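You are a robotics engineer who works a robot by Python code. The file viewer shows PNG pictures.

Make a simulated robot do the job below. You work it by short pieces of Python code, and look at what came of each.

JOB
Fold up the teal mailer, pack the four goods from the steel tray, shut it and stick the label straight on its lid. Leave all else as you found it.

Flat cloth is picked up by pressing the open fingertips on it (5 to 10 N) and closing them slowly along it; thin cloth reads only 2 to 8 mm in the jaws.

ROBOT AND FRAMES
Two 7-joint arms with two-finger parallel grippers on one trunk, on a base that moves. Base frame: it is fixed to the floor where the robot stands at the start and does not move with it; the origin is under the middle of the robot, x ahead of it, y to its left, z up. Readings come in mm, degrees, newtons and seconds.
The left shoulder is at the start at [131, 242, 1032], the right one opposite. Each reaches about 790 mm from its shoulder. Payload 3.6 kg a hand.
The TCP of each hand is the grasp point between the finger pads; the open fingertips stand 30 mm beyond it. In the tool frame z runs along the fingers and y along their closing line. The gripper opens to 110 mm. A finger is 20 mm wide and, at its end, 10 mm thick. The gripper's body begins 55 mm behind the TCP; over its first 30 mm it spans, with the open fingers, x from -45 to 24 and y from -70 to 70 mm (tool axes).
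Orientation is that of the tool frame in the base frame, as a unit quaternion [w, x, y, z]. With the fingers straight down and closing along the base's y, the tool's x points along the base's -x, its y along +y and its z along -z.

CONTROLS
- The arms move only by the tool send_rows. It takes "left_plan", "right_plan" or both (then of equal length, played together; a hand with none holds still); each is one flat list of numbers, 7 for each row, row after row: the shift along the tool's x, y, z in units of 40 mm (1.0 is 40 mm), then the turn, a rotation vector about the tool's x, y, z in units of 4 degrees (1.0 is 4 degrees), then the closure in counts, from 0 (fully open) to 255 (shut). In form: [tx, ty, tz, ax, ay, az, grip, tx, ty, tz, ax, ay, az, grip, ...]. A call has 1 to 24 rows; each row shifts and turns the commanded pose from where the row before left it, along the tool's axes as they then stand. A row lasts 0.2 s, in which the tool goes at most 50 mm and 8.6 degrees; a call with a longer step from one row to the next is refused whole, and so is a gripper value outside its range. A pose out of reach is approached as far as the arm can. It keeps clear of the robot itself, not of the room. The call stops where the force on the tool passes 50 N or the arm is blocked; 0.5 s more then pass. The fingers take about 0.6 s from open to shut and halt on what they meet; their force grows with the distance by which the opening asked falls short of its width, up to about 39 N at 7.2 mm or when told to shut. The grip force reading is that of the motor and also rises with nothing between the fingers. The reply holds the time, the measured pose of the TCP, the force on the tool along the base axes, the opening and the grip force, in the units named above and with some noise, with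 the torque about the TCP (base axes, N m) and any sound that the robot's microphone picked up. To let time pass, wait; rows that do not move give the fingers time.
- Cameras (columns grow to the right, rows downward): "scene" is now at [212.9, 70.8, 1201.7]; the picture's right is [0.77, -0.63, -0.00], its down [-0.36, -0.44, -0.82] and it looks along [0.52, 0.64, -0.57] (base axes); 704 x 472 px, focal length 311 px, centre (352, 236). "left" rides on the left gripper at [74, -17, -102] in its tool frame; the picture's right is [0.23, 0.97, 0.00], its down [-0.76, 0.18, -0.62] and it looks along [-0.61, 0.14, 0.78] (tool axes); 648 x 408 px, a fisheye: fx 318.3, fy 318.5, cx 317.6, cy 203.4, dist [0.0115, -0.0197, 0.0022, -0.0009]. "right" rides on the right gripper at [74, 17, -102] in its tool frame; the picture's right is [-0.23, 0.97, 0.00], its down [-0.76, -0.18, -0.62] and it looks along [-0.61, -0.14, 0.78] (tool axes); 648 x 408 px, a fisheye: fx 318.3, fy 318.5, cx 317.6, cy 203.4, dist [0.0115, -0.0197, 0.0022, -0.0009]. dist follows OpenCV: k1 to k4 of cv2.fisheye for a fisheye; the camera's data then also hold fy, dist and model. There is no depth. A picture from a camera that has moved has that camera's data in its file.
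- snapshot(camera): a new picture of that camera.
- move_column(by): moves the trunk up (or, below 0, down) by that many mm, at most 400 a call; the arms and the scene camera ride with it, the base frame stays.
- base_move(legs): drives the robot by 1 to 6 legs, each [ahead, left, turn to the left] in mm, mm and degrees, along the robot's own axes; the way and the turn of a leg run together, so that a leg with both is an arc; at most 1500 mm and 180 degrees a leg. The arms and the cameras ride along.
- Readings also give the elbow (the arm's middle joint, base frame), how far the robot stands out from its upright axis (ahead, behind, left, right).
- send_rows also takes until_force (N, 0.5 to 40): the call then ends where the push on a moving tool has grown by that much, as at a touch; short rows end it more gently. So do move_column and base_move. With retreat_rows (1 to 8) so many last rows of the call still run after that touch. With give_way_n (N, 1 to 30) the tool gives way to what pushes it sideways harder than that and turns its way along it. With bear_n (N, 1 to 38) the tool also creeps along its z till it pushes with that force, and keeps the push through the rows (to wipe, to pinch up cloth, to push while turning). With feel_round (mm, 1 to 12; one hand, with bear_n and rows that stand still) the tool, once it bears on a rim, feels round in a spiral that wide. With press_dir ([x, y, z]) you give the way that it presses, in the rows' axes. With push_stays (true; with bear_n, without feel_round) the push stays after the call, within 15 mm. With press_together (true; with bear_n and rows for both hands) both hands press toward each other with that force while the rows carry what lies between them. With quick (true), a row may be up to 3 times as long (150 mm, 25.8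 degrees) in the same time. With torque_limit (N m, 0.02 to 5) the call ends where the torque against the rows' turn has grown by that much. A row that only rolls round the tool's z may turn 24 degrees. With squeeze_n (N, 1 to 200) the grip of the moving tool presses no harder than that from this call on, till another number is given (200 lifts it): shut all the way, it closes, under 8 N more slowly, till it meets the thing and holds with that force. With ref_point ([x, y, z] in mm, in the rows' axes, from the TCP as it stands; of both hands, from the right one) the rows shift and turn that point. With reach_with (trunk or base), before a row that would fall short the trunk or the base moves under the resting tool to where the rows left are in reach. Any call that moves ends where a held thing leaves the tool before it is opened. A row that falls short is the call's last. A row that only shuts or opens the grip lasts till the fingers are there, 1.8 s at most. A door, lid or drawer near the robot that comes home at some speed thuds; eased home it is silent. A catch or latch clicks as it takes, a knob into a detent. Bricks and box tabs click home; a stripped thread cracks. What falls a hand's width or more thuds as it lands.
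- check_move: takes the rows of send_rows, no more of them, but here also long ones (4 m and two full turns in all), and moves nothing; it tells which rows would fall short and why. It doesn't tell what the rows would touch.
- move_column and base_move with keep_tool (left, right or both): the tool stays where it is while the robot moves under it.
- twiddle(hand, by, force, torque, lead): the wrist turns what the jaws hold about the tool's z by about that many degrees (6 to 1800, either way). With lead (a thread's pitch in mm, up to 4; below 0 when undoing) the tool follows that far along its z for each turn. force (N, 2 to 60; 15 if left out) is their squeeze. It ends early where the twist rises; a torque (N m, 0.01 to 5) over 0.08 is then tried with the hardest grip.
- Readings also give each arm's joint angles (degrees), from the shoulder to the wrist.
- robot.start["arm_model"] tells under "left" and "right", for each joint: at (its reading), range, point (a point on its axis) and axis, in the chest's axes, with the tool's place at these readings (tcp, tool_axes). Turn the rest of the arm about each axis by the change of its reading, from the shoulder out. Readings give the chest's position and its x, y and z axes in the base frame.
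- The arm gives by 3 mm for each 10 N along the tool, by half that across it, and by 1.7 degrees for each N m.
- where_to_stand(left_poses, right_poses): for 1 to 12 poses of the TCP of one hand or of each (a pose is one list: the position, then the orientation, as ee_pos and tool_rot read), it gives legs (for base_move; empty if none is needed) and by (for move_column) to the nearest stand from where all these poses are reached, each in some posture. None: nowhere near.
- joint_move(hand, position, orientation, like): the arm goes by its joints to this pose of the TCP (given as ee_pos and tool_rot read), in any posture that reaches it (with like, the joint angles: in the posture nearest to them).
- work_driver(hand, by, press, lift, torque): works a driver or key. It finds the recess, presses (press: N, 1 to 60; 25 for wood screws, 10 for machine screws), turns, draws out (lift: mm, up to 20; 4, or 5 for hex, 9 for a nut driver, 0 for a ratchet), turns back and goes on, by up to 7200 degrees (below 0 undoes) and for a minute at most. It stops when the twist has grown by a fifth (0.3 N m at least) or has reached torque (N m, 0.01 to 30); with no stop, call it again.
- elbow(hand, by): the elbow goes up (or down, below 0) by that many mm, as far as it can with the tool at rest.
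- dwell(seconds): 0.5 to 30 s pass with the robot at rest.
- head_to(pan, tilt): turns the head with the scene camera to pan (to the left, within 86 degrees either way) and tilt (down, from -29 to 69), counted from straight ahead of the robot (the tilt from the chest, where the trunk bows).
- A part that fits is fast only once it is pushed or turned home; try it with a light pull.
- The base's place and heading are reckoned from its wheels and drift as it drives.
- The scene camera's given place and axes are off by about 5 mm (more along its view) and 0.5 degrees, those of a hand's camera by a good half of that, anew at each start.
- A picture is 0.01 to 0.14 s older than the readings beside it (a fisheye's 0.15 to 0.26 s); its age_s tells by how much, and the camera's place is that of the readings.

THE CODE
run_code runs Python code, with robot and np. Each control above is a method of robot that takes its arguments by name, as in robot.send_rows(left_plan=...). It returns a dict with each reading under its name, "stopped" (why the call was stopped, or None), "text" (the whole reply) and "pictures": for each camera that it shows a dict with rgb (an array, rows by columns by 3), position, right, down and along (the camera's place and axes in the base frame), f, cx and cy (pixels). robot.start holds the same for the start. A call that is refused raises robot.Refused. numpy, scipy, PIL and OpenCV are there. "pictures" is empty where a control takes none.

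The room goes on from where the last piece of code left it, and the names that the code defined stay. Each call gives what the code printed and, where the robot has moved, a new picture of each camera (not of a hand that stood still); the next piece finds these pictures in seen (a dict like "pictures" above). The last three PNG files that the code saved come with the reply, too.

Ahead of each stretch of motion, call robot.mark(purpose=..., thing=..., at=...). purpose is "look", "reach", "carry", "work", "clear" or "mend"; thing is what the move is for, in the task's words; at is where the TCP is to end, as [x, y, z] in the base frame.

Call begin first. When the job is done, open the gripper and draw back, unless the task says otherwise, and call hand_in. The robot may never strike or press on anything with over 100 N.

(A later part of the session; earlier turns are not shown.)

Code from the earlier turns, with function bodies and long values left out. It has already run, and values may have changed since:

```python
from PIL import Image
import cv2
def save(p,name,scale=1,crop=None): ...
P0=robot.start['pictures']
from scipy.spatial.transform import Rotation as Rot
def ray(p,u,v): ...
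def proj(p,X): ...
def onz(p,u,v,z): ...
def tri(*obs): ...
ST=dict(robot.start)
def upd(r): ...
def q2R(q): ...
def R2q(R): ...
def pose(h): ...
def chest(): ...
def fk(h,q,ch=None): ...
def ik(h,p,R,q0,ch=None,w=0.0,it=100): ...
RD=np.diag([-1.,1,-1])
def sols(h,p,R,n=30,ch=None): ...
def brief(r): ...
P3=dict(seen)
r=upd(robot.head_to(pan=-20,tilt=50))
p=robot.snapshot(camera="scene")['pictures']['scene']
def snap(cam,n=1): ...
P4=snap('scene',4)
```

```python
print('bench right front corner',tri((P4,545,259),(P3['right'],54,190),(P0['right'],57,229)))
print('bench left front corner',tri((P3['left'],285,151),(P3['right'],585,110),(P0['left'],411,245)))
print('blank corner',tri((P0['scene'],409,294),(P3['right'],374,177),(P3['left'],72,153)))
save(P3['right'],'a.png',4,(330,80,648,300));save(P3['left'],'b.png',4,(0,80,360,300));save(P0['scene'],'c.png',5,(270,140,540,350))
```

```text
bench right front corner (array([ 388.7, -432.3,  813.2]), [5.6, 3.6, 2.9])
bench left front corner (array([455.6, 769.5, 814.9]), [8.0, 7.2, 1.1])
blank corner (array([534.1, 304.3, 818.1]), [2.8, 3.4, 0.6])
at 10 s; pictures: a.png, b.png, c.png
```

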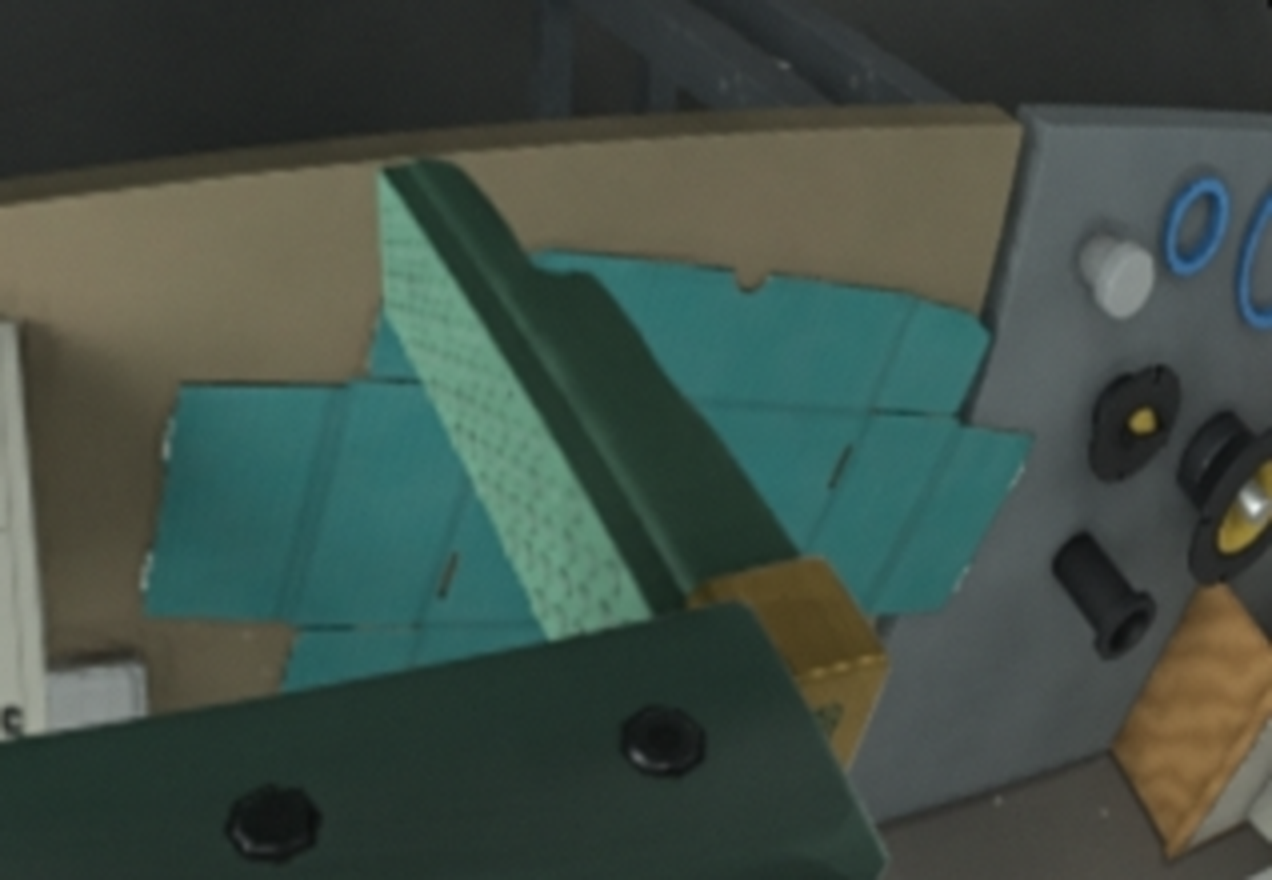

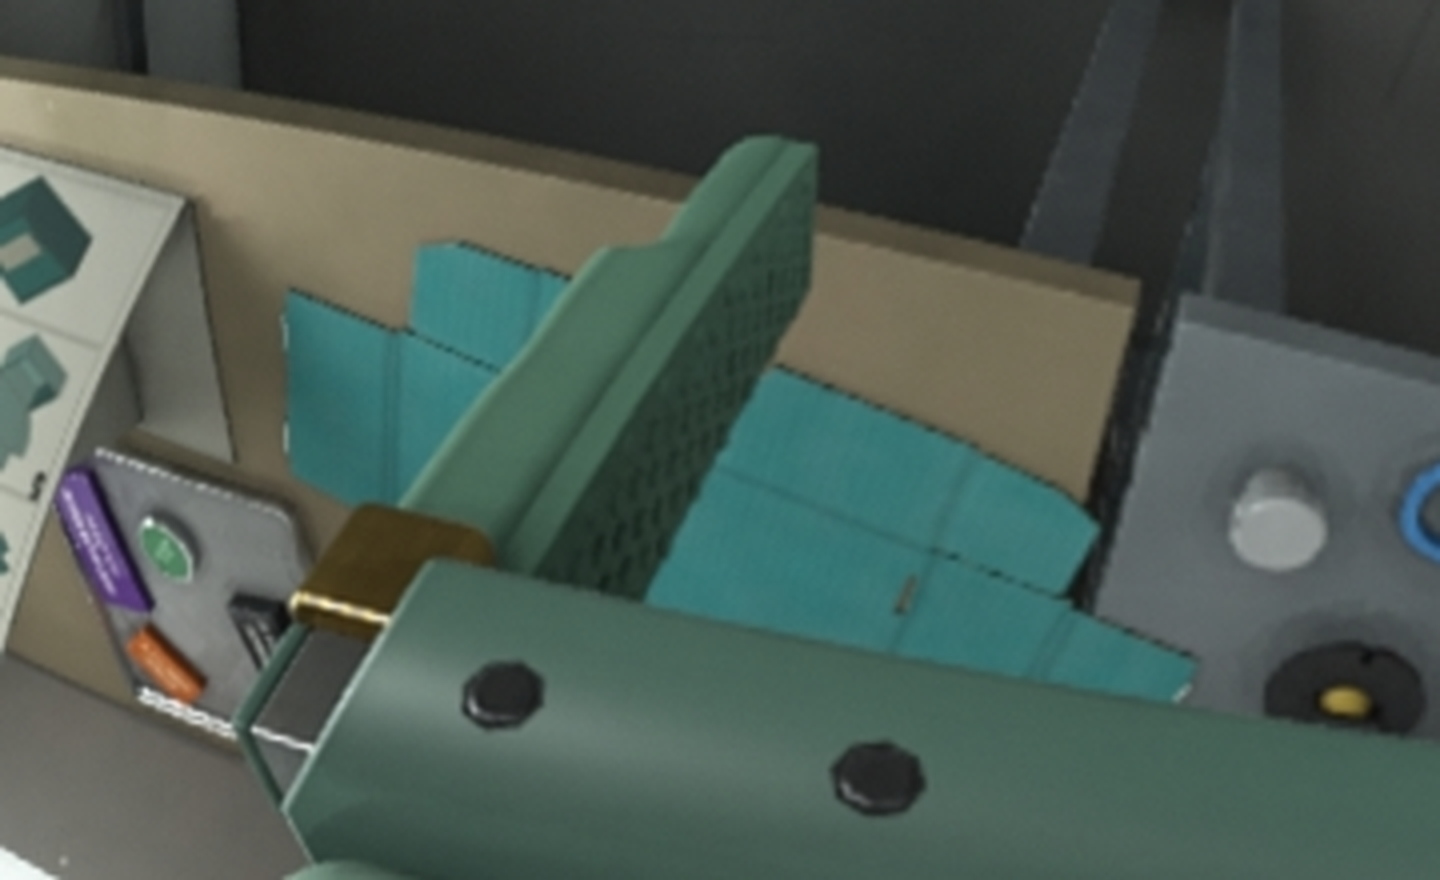

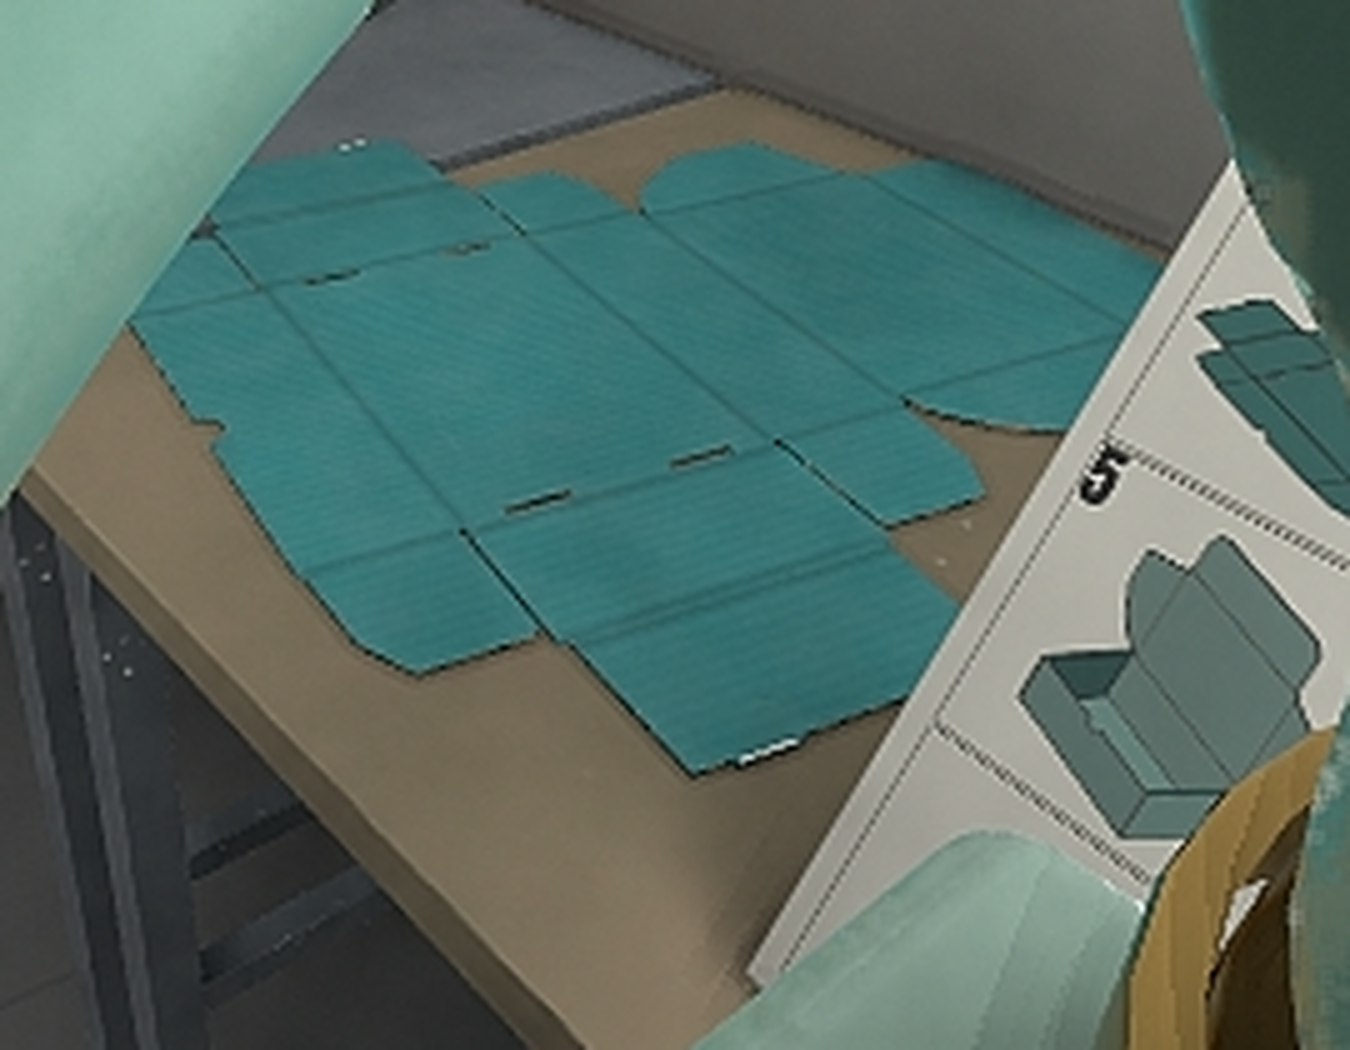

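```python
def ortho(p,z,x0,x1,y0,y1,s=2,grid=50,name=None,pts=None):
    # picture: up = +x, left = +y
    xs=x1-(np.arange(int((x1-x0)*s))+.5)/s; ys=y1-(np.arange(int((y1-y0)*s))+.5)/s
    X,Y=np.meshgrid(xs,ys,indexing='ij')
    uv=proj(p,np.stack([X.ravel(),Y.ravel(),np.full(X.size,z)],1)).astype(np.float32)
    im=cv2.remap(p['rgb'],uv[:,0].reshape(X.shape),uv[:,1].reshape(X.shape),cv2.INTER_CUBIC).copy()
    if grid:
        for x in np.arange(np.ceil(x0/grid)*grid,x1,grid):
            v=int((x1-x)*s);cv2.line(im,(0,v),(12,v),(255,255,0),1);cv2.putText(im,'%d'%x,(14,v+4),0,.4,(255,255,0),1)
        for y in np.arange(np.ceil(y0/grid)*grid,y1,grid):
            u=int((y1-y)*s);cv2.line(im,(u,0),(u,12),(255,255,0),1);cv2.putText(im,'%d'%y,(u-12,24),0,.4,(255,255,0),1)
            for x in np.arange(np.ceil(x0/grid)*grid,x1,grid): cv2.circle(im,(u,int((x1-x)*s)),1,(255,255,0),-1)
    if pts is not None:
        for q in pts: cv2.drawMarker(im,(int((y1-q[1])*s),int((x1-q[0])*s)),(255,0,0),cv2.MARKER_CROSS,8,1)
    if name: Image.fromarray(im).save(name)
    return im
ortho(P0['scene'],817,400,1100,220,900,s=1.6,name='a.png');
ortho(P3['left'],830,400,1100,-100,600,s=1.4,name='b.png');
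```

```text
at 10 s; pictures: a.png, b.png
```

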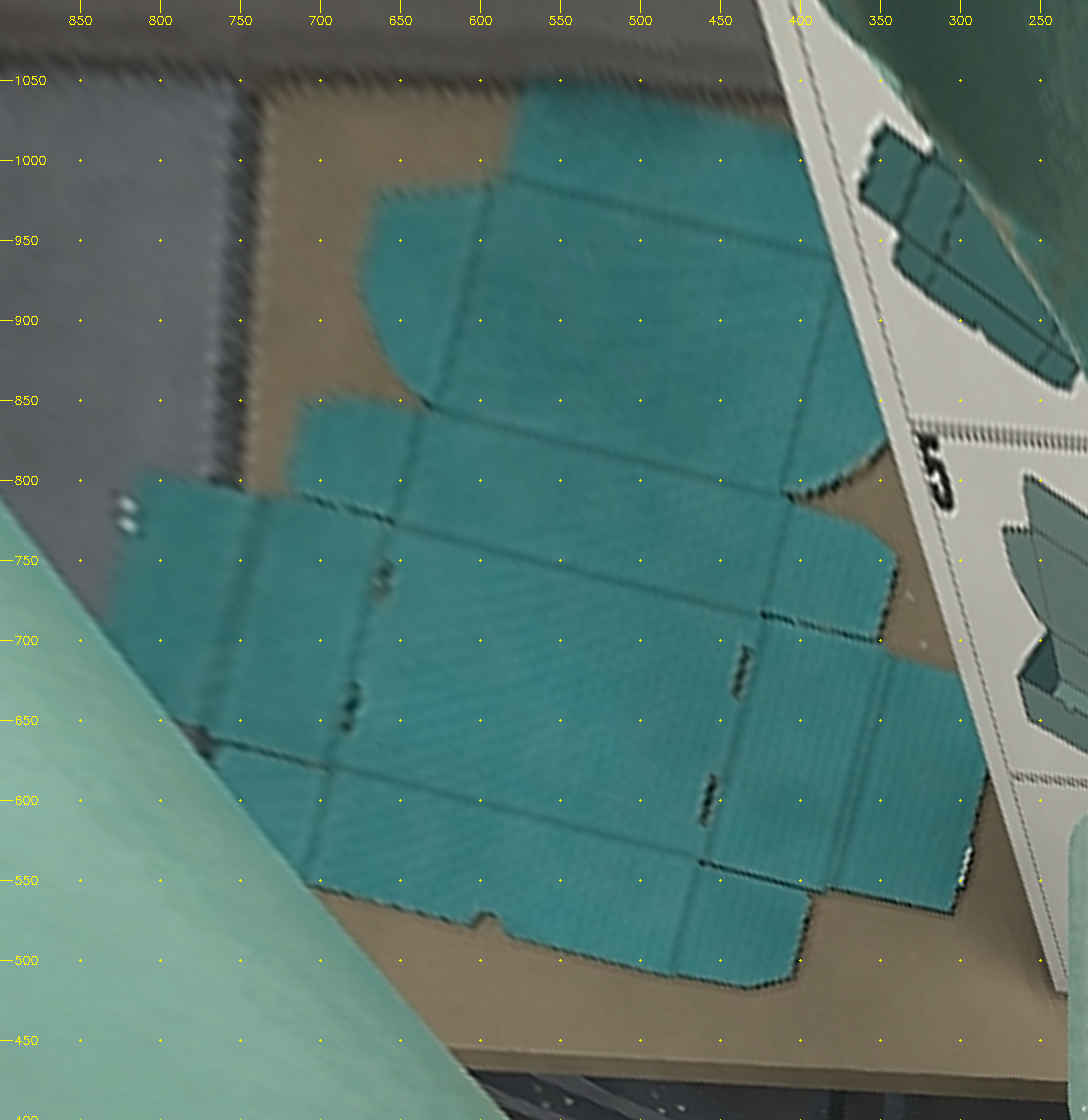

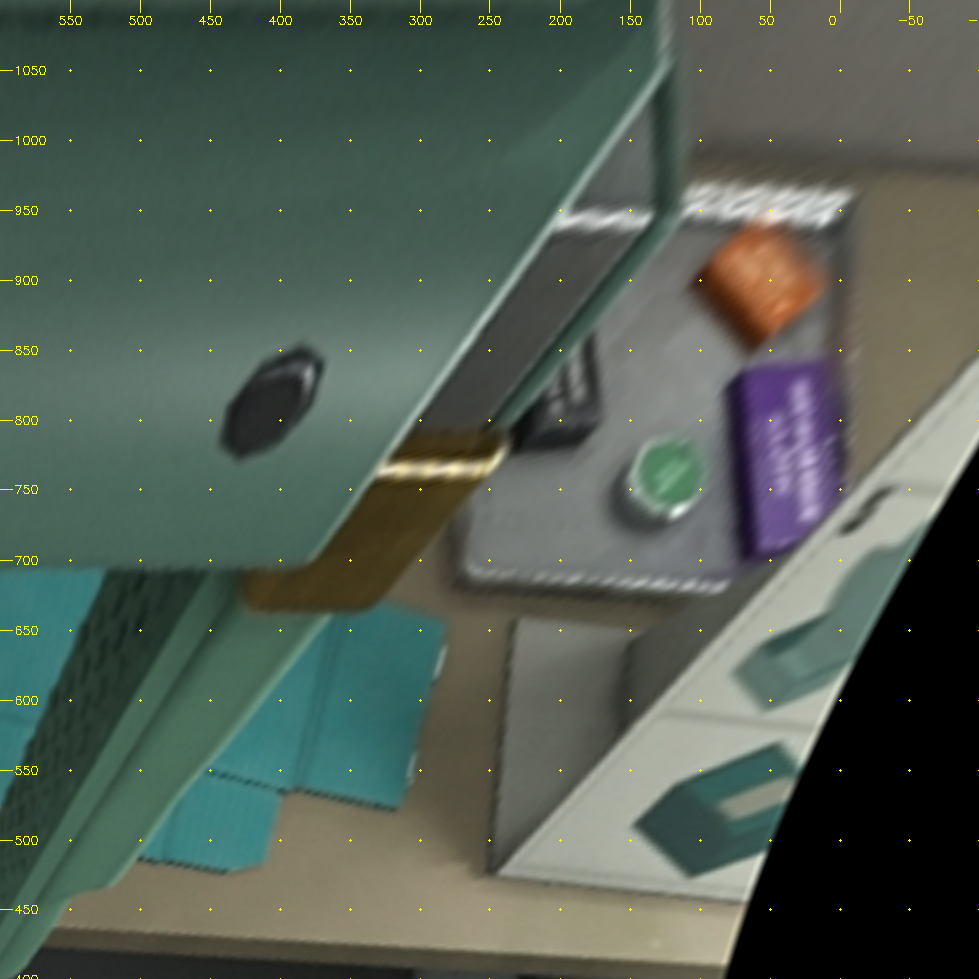

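```python
def Rz(a): return Rot.from_euler('z',a,degrees=True).as_matrix()
def Ry(a): return Rot.from_euler('y',a,degrees=True).as_matrix()
def Rx(a): return Rot.from_euler('x',a,degrees=True).as_matrix()
def uniq(S,t=12):
    o=[]
    for q,e in S:
        if all(np.abs(q-a).max()>t for a,_ in o): o.append((q,e))
    return o
for h,tgt in (('right',[400,100,950]),('left',[400,300,950])):
  for nm,R in(('down',RD),('fwd45',Ry(-45)@RD)):
    print(h,tgt,nm)
    for q,e in uniq(sols(h,tgt,R,n=40),15): 
        if e[2]<1300: print('  ',q,e)
```

```text
right [400, 100, 950] down
   [  31.3   11.8  -38.9  105.2  101.5 -162.   119.5] [ 207.9  -85.9 1029. ]
   [  38.5   19.   -49.3  105.2   98.5 -145.2  114.7] [ 232.9 -120.7 1055.2]
   [  62.4   29.6  -80.   105.2 -153.8  110.9 -142.8] [ 292.  -168.5 1148.4]
   [  80.    29.3 -101.6  105.2   99.7  -90.3  106.2] [ 322.  -167.5 1218.8]
   [  80.    29.3 -101.6  105.2 -133.7   90.4 -127.3] [ 322.  -167.4 1218.8]
right [400, 100, 950] fwd45
   [ -8.8  -9.3 -23.3 123.8 129.5  84.6 170. ] [  4.2  21.3 988.6]
   [-11.2 -15.3 -19.8 123.8  -3.9 -80.7  31. ] [ -6.1  51.1 997.8]
   [  31.9   30.8  -70.1  123.8   28.8 -109.   108.1] [ 187.1 -176.4 1048.9]
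   [  37.8   32.3  -76.4  123.8  140.9  109.7 -136.8] [ 207.  -182.9 1065.5]
   [  72.7   29.6 -113.7  123.8  156.9  106.8 -103.3] [ 306.7 -170.5 1179.1]
   [  72.7   29.6 -113.8  123.8   44.8 -106.8  144.6] [ 306.8 -170.4 1179.3]
   [  96.2   13.  -139.8  123.8   50.3  -95.5  167.8] [ 354.5  -91.  1283.1]
left [400, 300, 950] down
   [  31.6   11.1  -39.3  104.6  101.2 -162.   119.4] [ 207.3  485.5 1029.4]
   [  38.5   18.   -49.1  104.6   98.4 -146.   114.8] [ 231.3  518.9 1054. ]
   [  56.7   27.4  -72.8  104.6 -162.   118.4 -149.8] [ 279.2  562.6 1124.7]
   [  89.7   25.7 -113.6  104.6  101.4  -78.6  104.1] [ 334.2  555.2 1259.9]
left [400, 300, 950] fwd45
   [  0.4   6.3 -35.1 123.4   6.6 -94.9  61.6] [ 48.3 460.6 980.3]
   [  11.1   18.2  -47.3  123.4   15.5 -102.4   81. ] [100.6 520.4 994.9]
   [-13.  -21.  -17.4 123.3 130.5  77.  160.4] [ -13.1  322.8 1009.4]
   [-13.  -21.  -17.4 123.4  -6.1 -77.   23.8] [ -13.1  322.8 1009.4]
   [  27.6   28.4  -65.4  123.3   26.4 -108.3  103. ] [ 169.7  568.7 1035.3]
   [  57.8   32.4  -97.6  123.3   40.1 -109.6  131.7] [ 266.   586.6 1125.6]
   [  82.7   23.8 -124.4  123.4   47.9 -103.3  153.5] [ 329.5  548.  1219.5]
at 10 s; pictures: none, as the robot has not moved
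```

```python
def jmove(h,p,R,like):
    r=upd(robot.joint_move(hand=h,position=[float(a) for a in p],orientation=R2q(R),like=[float(a) for a in like]));return r
Rr=Ry(-20)@RD
for h,p in(('right',[350,-60,1050]),('left',[350,460,1050])):
    q,e=ik(h,np.array(p,float),Rr,[35,35,-60,120,65,-125,100]);print(h,q,e,fk(h,q)[2][3])
    robot.mark(purpose="reach",thing="teal mailer",at=p)
    r=jmove(h,p,Rr,q);print(r['stopped'],ST[h+'_ee_pos'],ST[h+'_joint angles'],ST[h+'_elbow'],ST['clock'])
```

```text
right [  33.1   61.3  -38.6  142.    92.3 -120.   103.3] 3.0080101829502137 [ 147.1 -304.9 1159.2]
None [351.3, -61.0, 1049.0] [34.2, 62.3, -41.0, 142.5, 90.6, -117.7, 103.2] [148.6, -306.6, 1168.1] 14.4
left [  33.3   60.2  -39.5  142.    91.7 -120.4  103.4] 0.7546525146639698 [ 146.7  704.4 1158.2]
None [350.1, 459.9, 1050.4] [36.2, 61.4, -42.2, 142.5, 92.0, -119.4, 104.1] [149.4, 708.1, 1162.1] 21.2
at 21 s; pictures: scene, right, left
```

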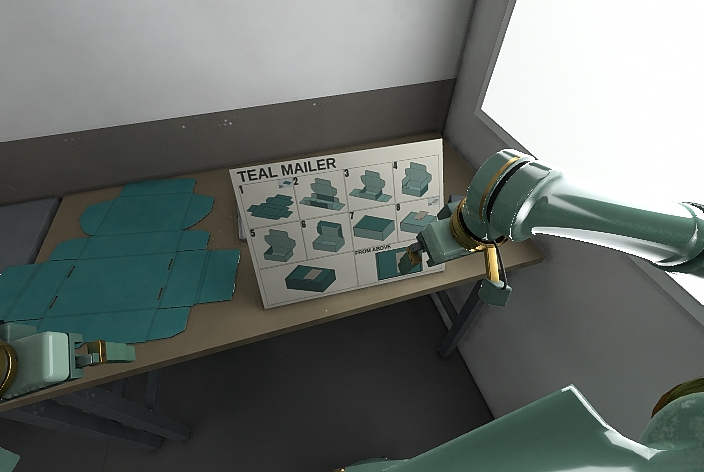

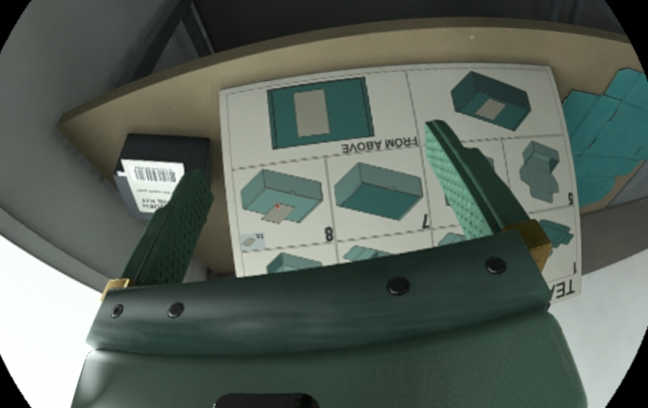

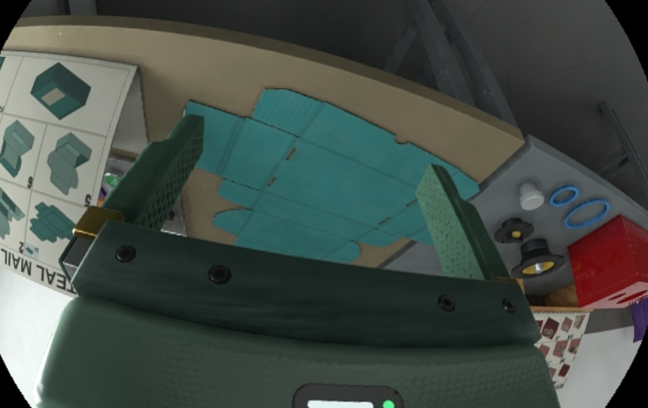

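```python
P5={c:snap(c,3) for c in('scene','right','left')}
im=Image.fromarray(P5['right']['rgb']).crop((90,50,440,290)).rotate(180).resize((1400,960),Image.LANCZOS);im.save('a.png')
robot.mark(purpose="reach",thing="teal mailer",at=[350,280,1050])
r=upd(robot.base_move(legs=[[0,350,-3]]))
r=upd(robot.head_to(pan=0,tilt=48))
brief(r)
P6={c:snap(c,3) for c in('scene','right','left')}
save(P6['scene'],'b.png',2)
ortho(P6['scene'],817,400,1100,0,900,s=1.6,name='c.png');
```

```text
stopped: None
clock: 25.2
left_ee_pos: [369.5, 800.0, 1049.6]
left_tool_rot: [0.174, 0.029, 0.984, -0.003]
left_force: [-0.3, -0.3, -0.2]
left_finger_gap: 109.9
left_finger_force: 0.0
left_joint angles: [36.1, 61.4, -42.1, 142.4, 92.0, -119.3, 104.0]
left_elbow: [184.4, 1058.5, 1163.0]
right_ee_pos: [341.1, 280.6, 1049.8]
right_tool_rot: [0.174, 0.03, 0.984, -0.006]
right_force: [-0.9, -0.4, 0.2]
right_finger_gap: 110.0
right_finger_force: 0.1
right_joint angles: [34.6, 62.3, -40.8, 142.7, 91.4, -118.3, 103.6]
right_elbow: [126.7, 44.8, 1166.6]
robot x, y, heading: [5.0, 556.4, -3.3]
chest position: [32.5, 557.3, 1293.5]
at 25 s; pictures: scene, right, left, a.png, b.png, c.png
```

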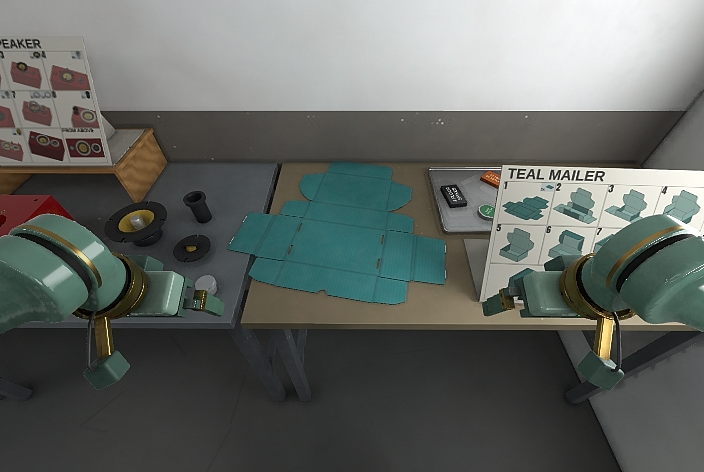

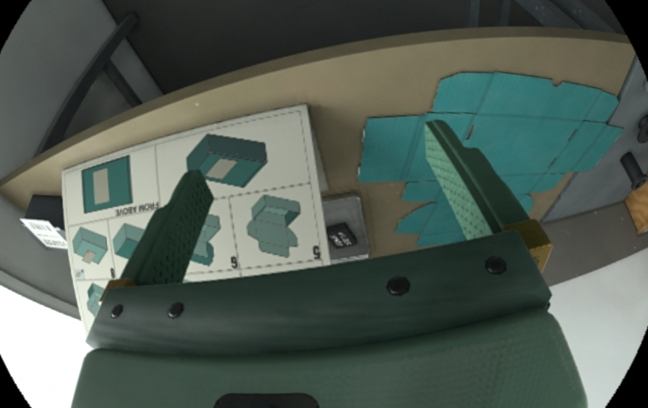

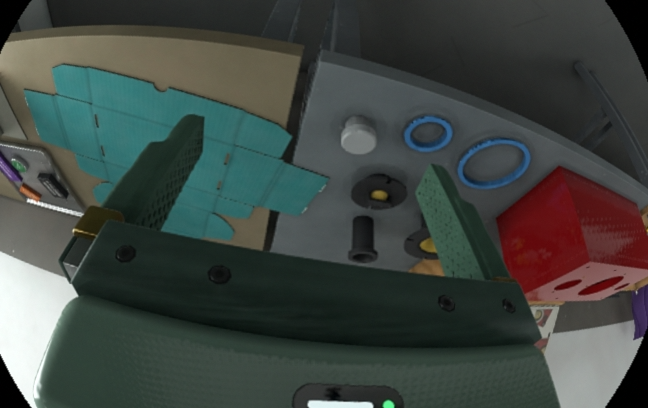

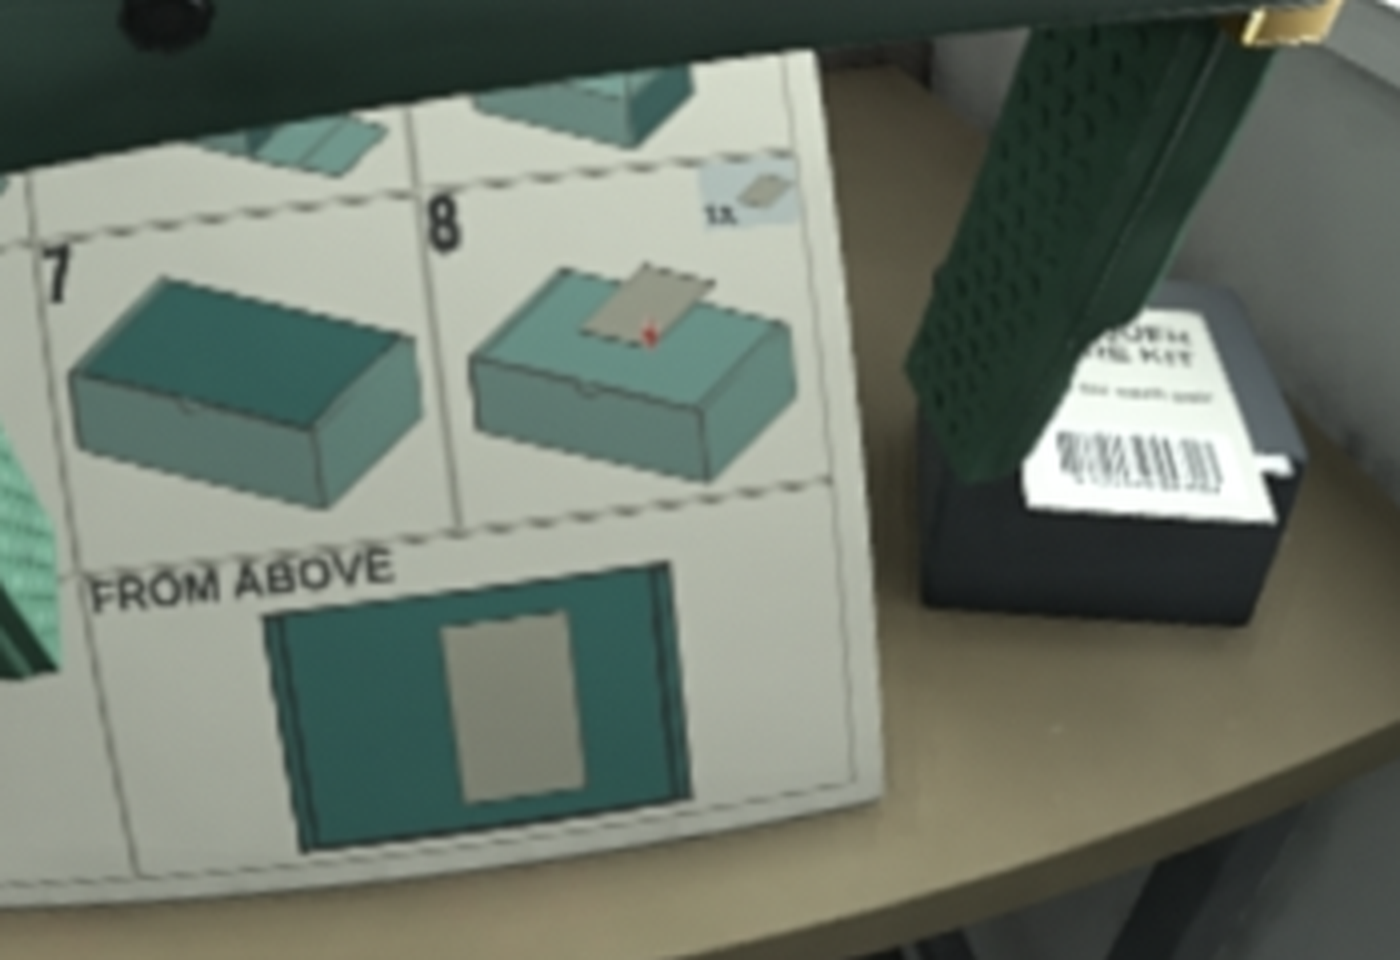

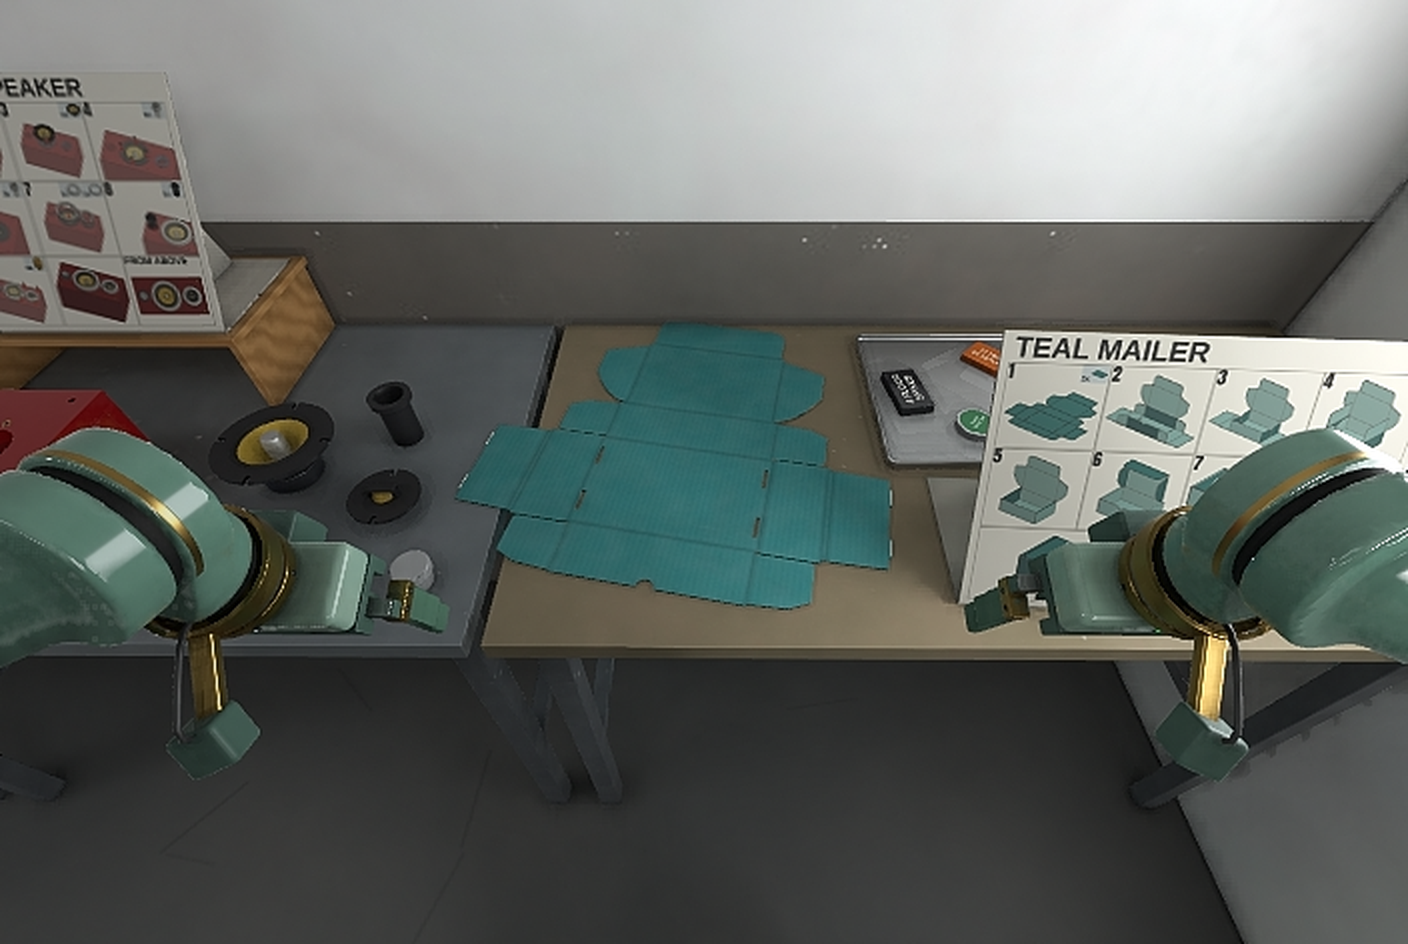

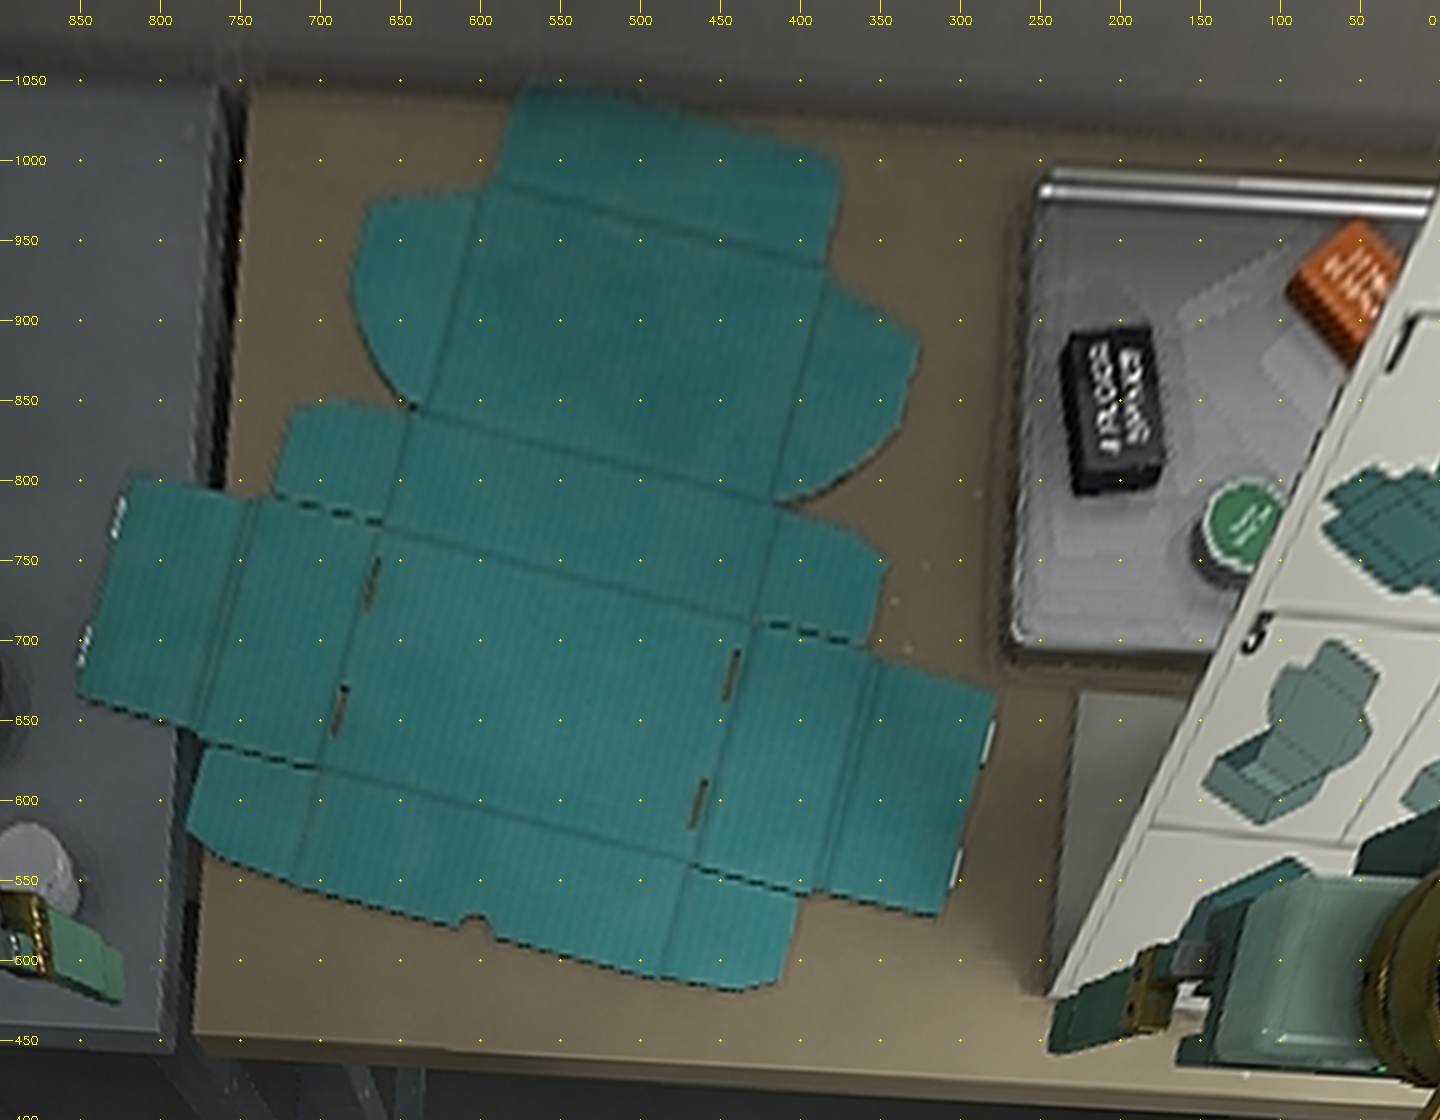

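```python
ortho(P6['left'],817,420,900,380,950,s=2.2,name='a.png');
ortho(P6['right'],817,420,900,220,790,s=2.2,name='b.png');
ortho(P5['left'],817,420,1060,220,900,s=1.8,name='c.png');
```

```text
at 25 s; pictures: a.png, b.png, c.png
```

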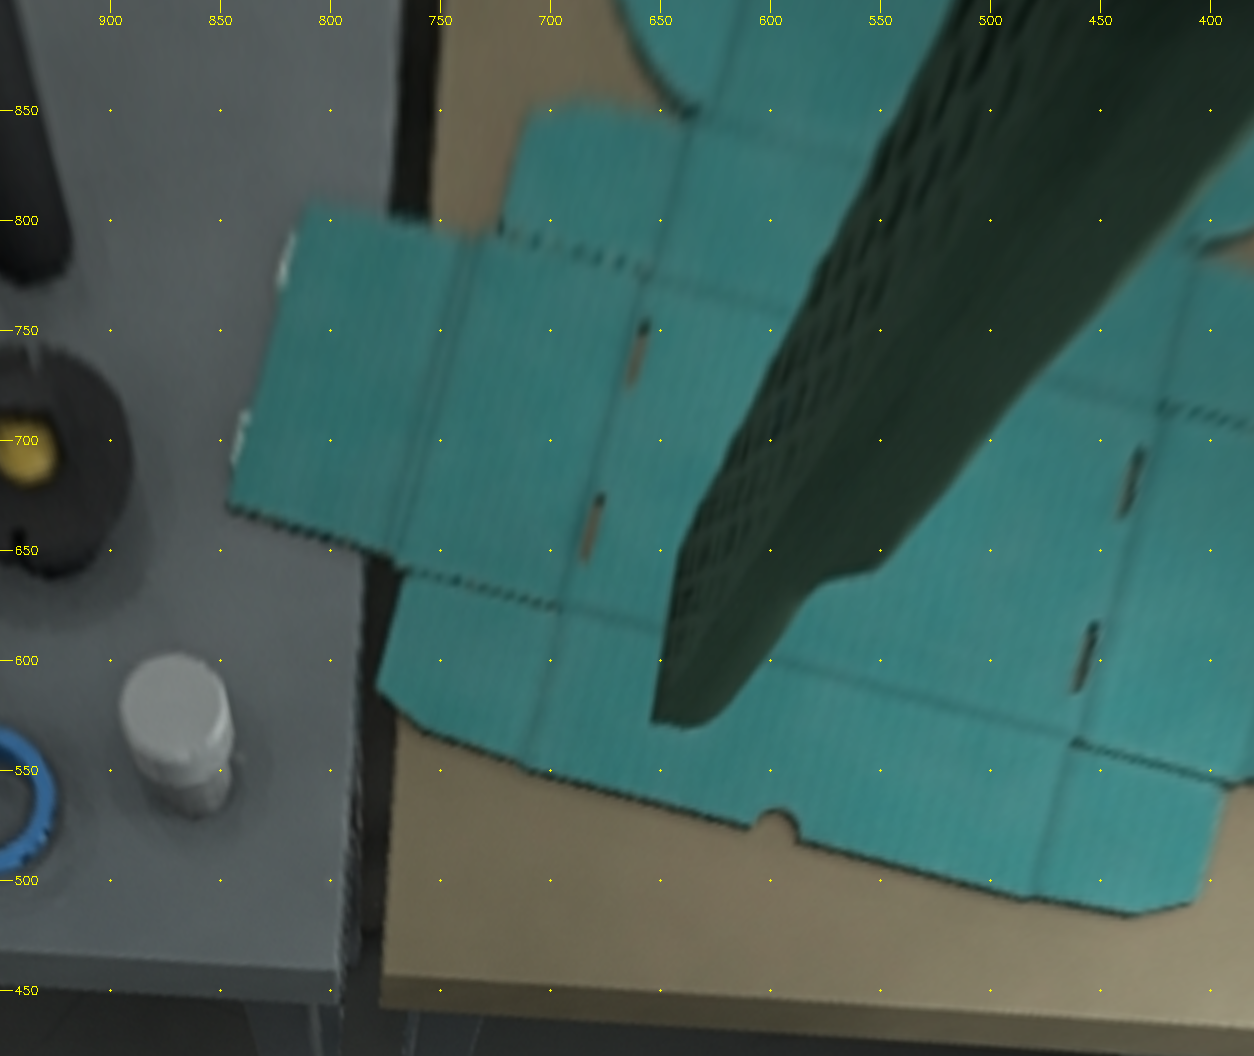

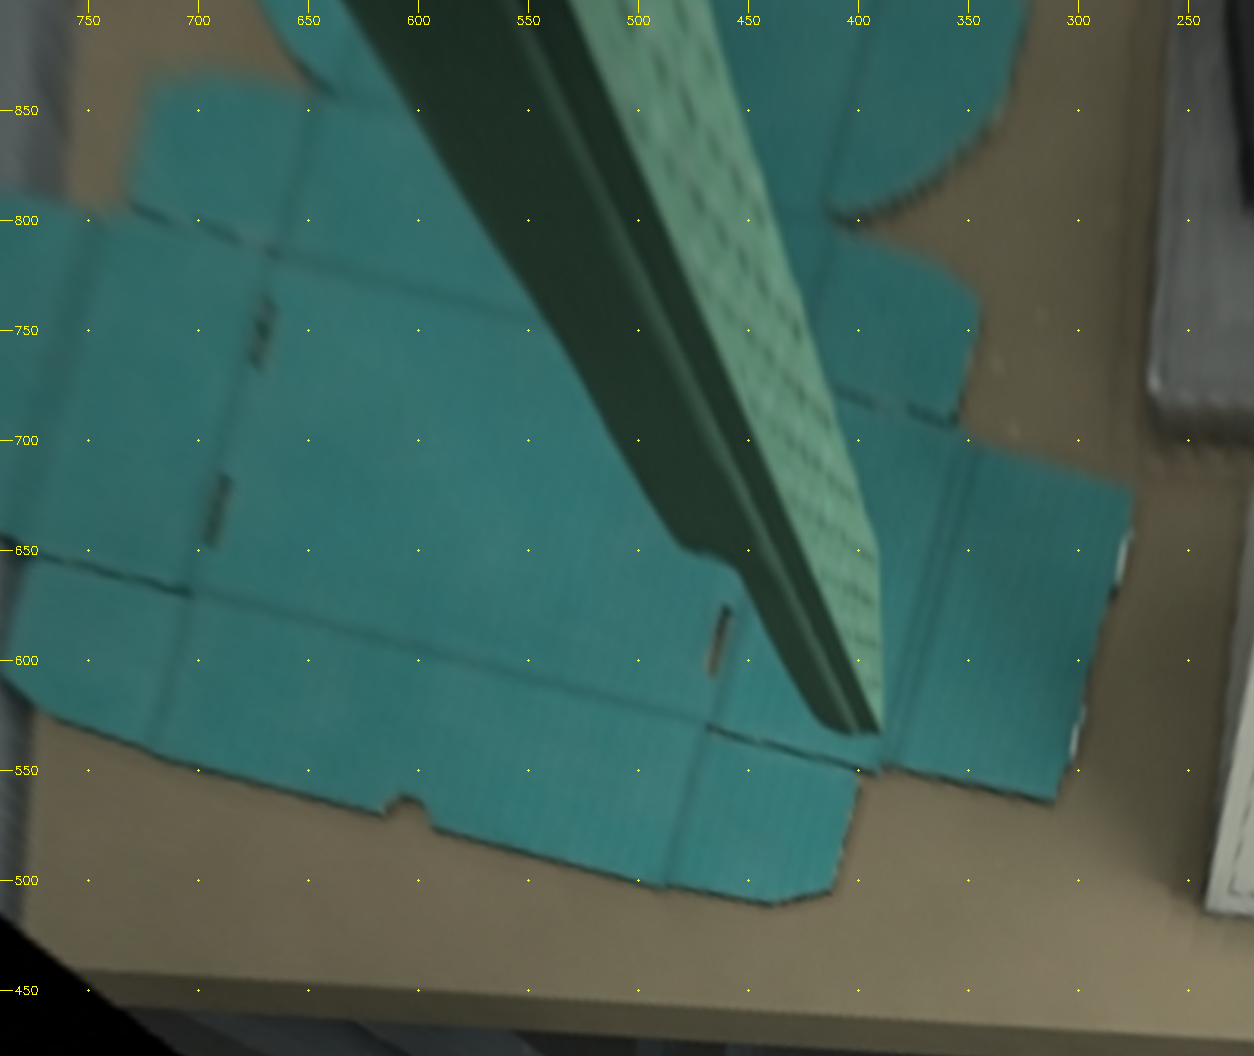

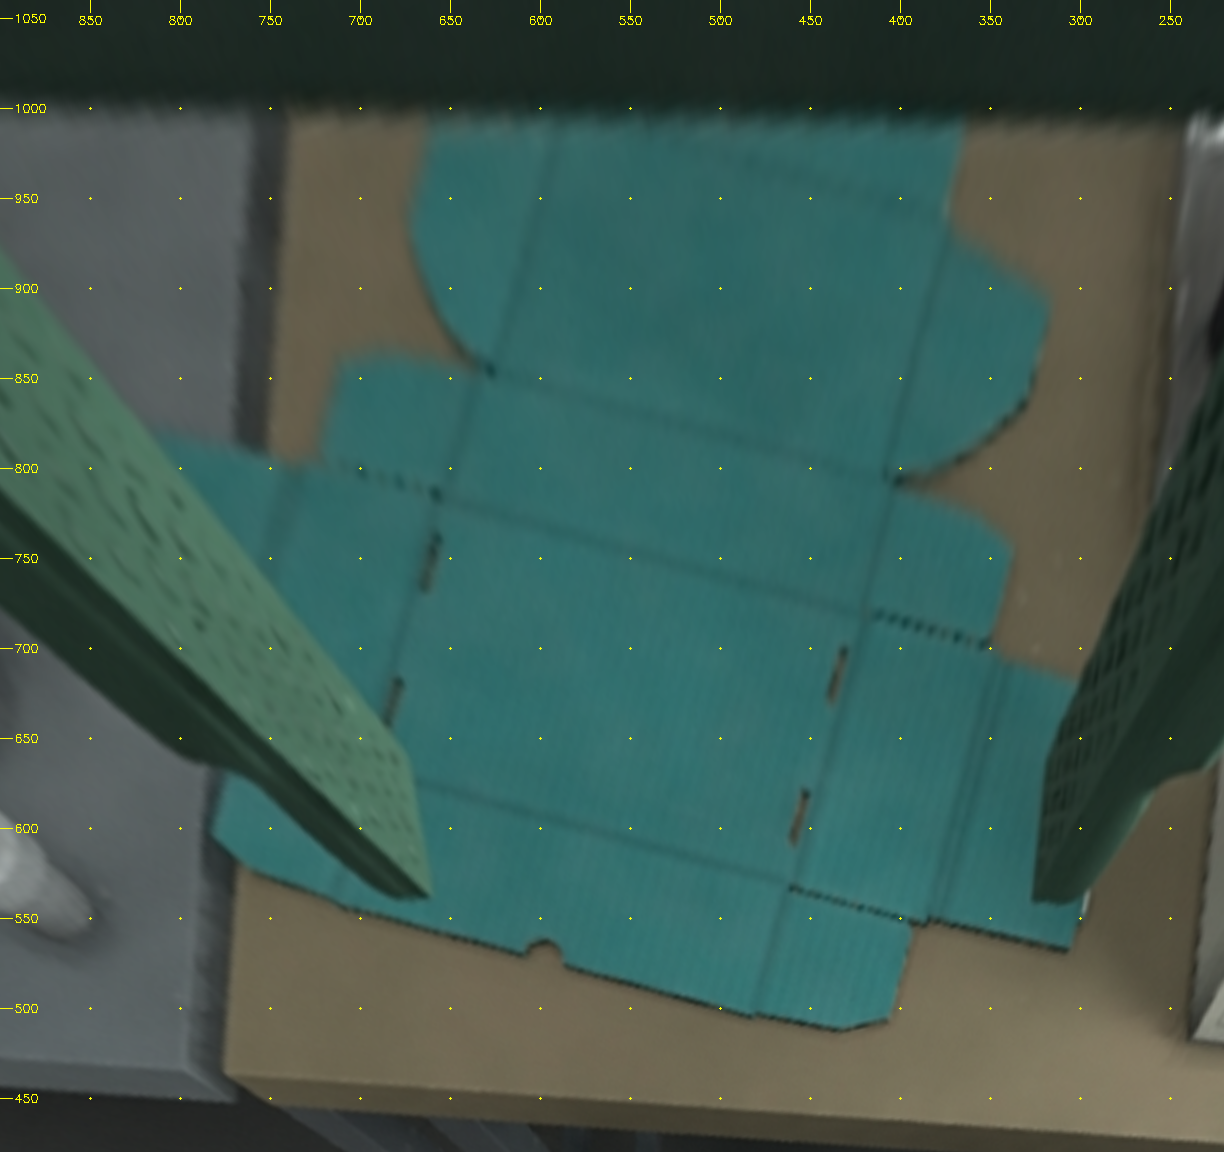

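```python
import itertools
def boxedges(lo,hi):
    c=np.array(list(itertools.product(*zip(lo,hi))),float);E=[]
    for i in range(8):
        for j in range(i+1,8):
            if bin(i^j).count('1')==1:E.append((c[i],c[j]))
    return E
def cyledges(r,z0,z1,n=12):
    E=[];a=np.linspace(0,2*np.pi,n+1)
    for i in range(n):
        p=np.array([r*np.cos(a[i]),r*np.sin(a[i]),0]);q=np.array([r*np.cos(a[i+1]),r*np.sin(a[i+1]),0])
        E+=[(p+[0,0,z0],q+[0,0,z0]),(p+[0,0,z1],q+[0,0,z1]),(p+[0,0,z0],p+[0,0,z1])]
    return E
def gparts(h,gap):
    s=1 if h=='right' else -1;g=gap/2
    return {'f+':boxedges([-10,g,-10],[10,g+10,30]),'f-':boxedges([-10,-g-10,-10],[10,-g,30]),
     'F+':boxedges([-12,g,-55],[12,g+16,-10]),'F-':boxedges([-12,-g-16,-55],[12,-g,-10]),
     'body':boxedges([-45,-70,-115],[24,70,-55]),'wrist':cyledges(42,-225,-115),
     'cam':boxedges([62,s*17-20,-135],[102,s*17+20,-95])}
def draw(p,segs,name,scale=3,crop=None,col=(255,0,0)):
    im=Image.fromarray(p['rgb']);crop=crop or (0,0,im.width,im.height);im=im.crop(crop)
    im=np.array(im.resize((int(im.width*scale),int(im.height*scale)),Image.LANCZOS))
    for a,b in segs:
        uv=(proj(p,np.linspace(a,b,8))+.5-crop[:2])*scale-.5
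        if np.abs(uv).max()<2e4: cv2.polylines(im,[np.round(uv*8).astype(np.int32)],False,col,1,cv2.LINE_AA,3)
    Image.fromarray(im).save(name)
def gsegs(h,p=None,R=None,gap=None,only=None):
    if p is None:p,R=pose(h)
    gap=ST[h+'_finger_gap'] if gap is None else gap
    return [(p+R@a,p+R@b) for k,E in gparts(h,gap).items() if only is None or k in only for a,b in E]
draw(P6['scene'],gsegs('right'),'a.png',5,(460,200,704,400))
draw(P6['right'],gsegs('right',only=['f+','f-','F+','F-']),'b.png',2)
draw(P6['scene'],gsegs('left'),'c.png',5,(0,200,244,400))
```

```text
at 25 s; pictures: a.png, b.png, c.png
```

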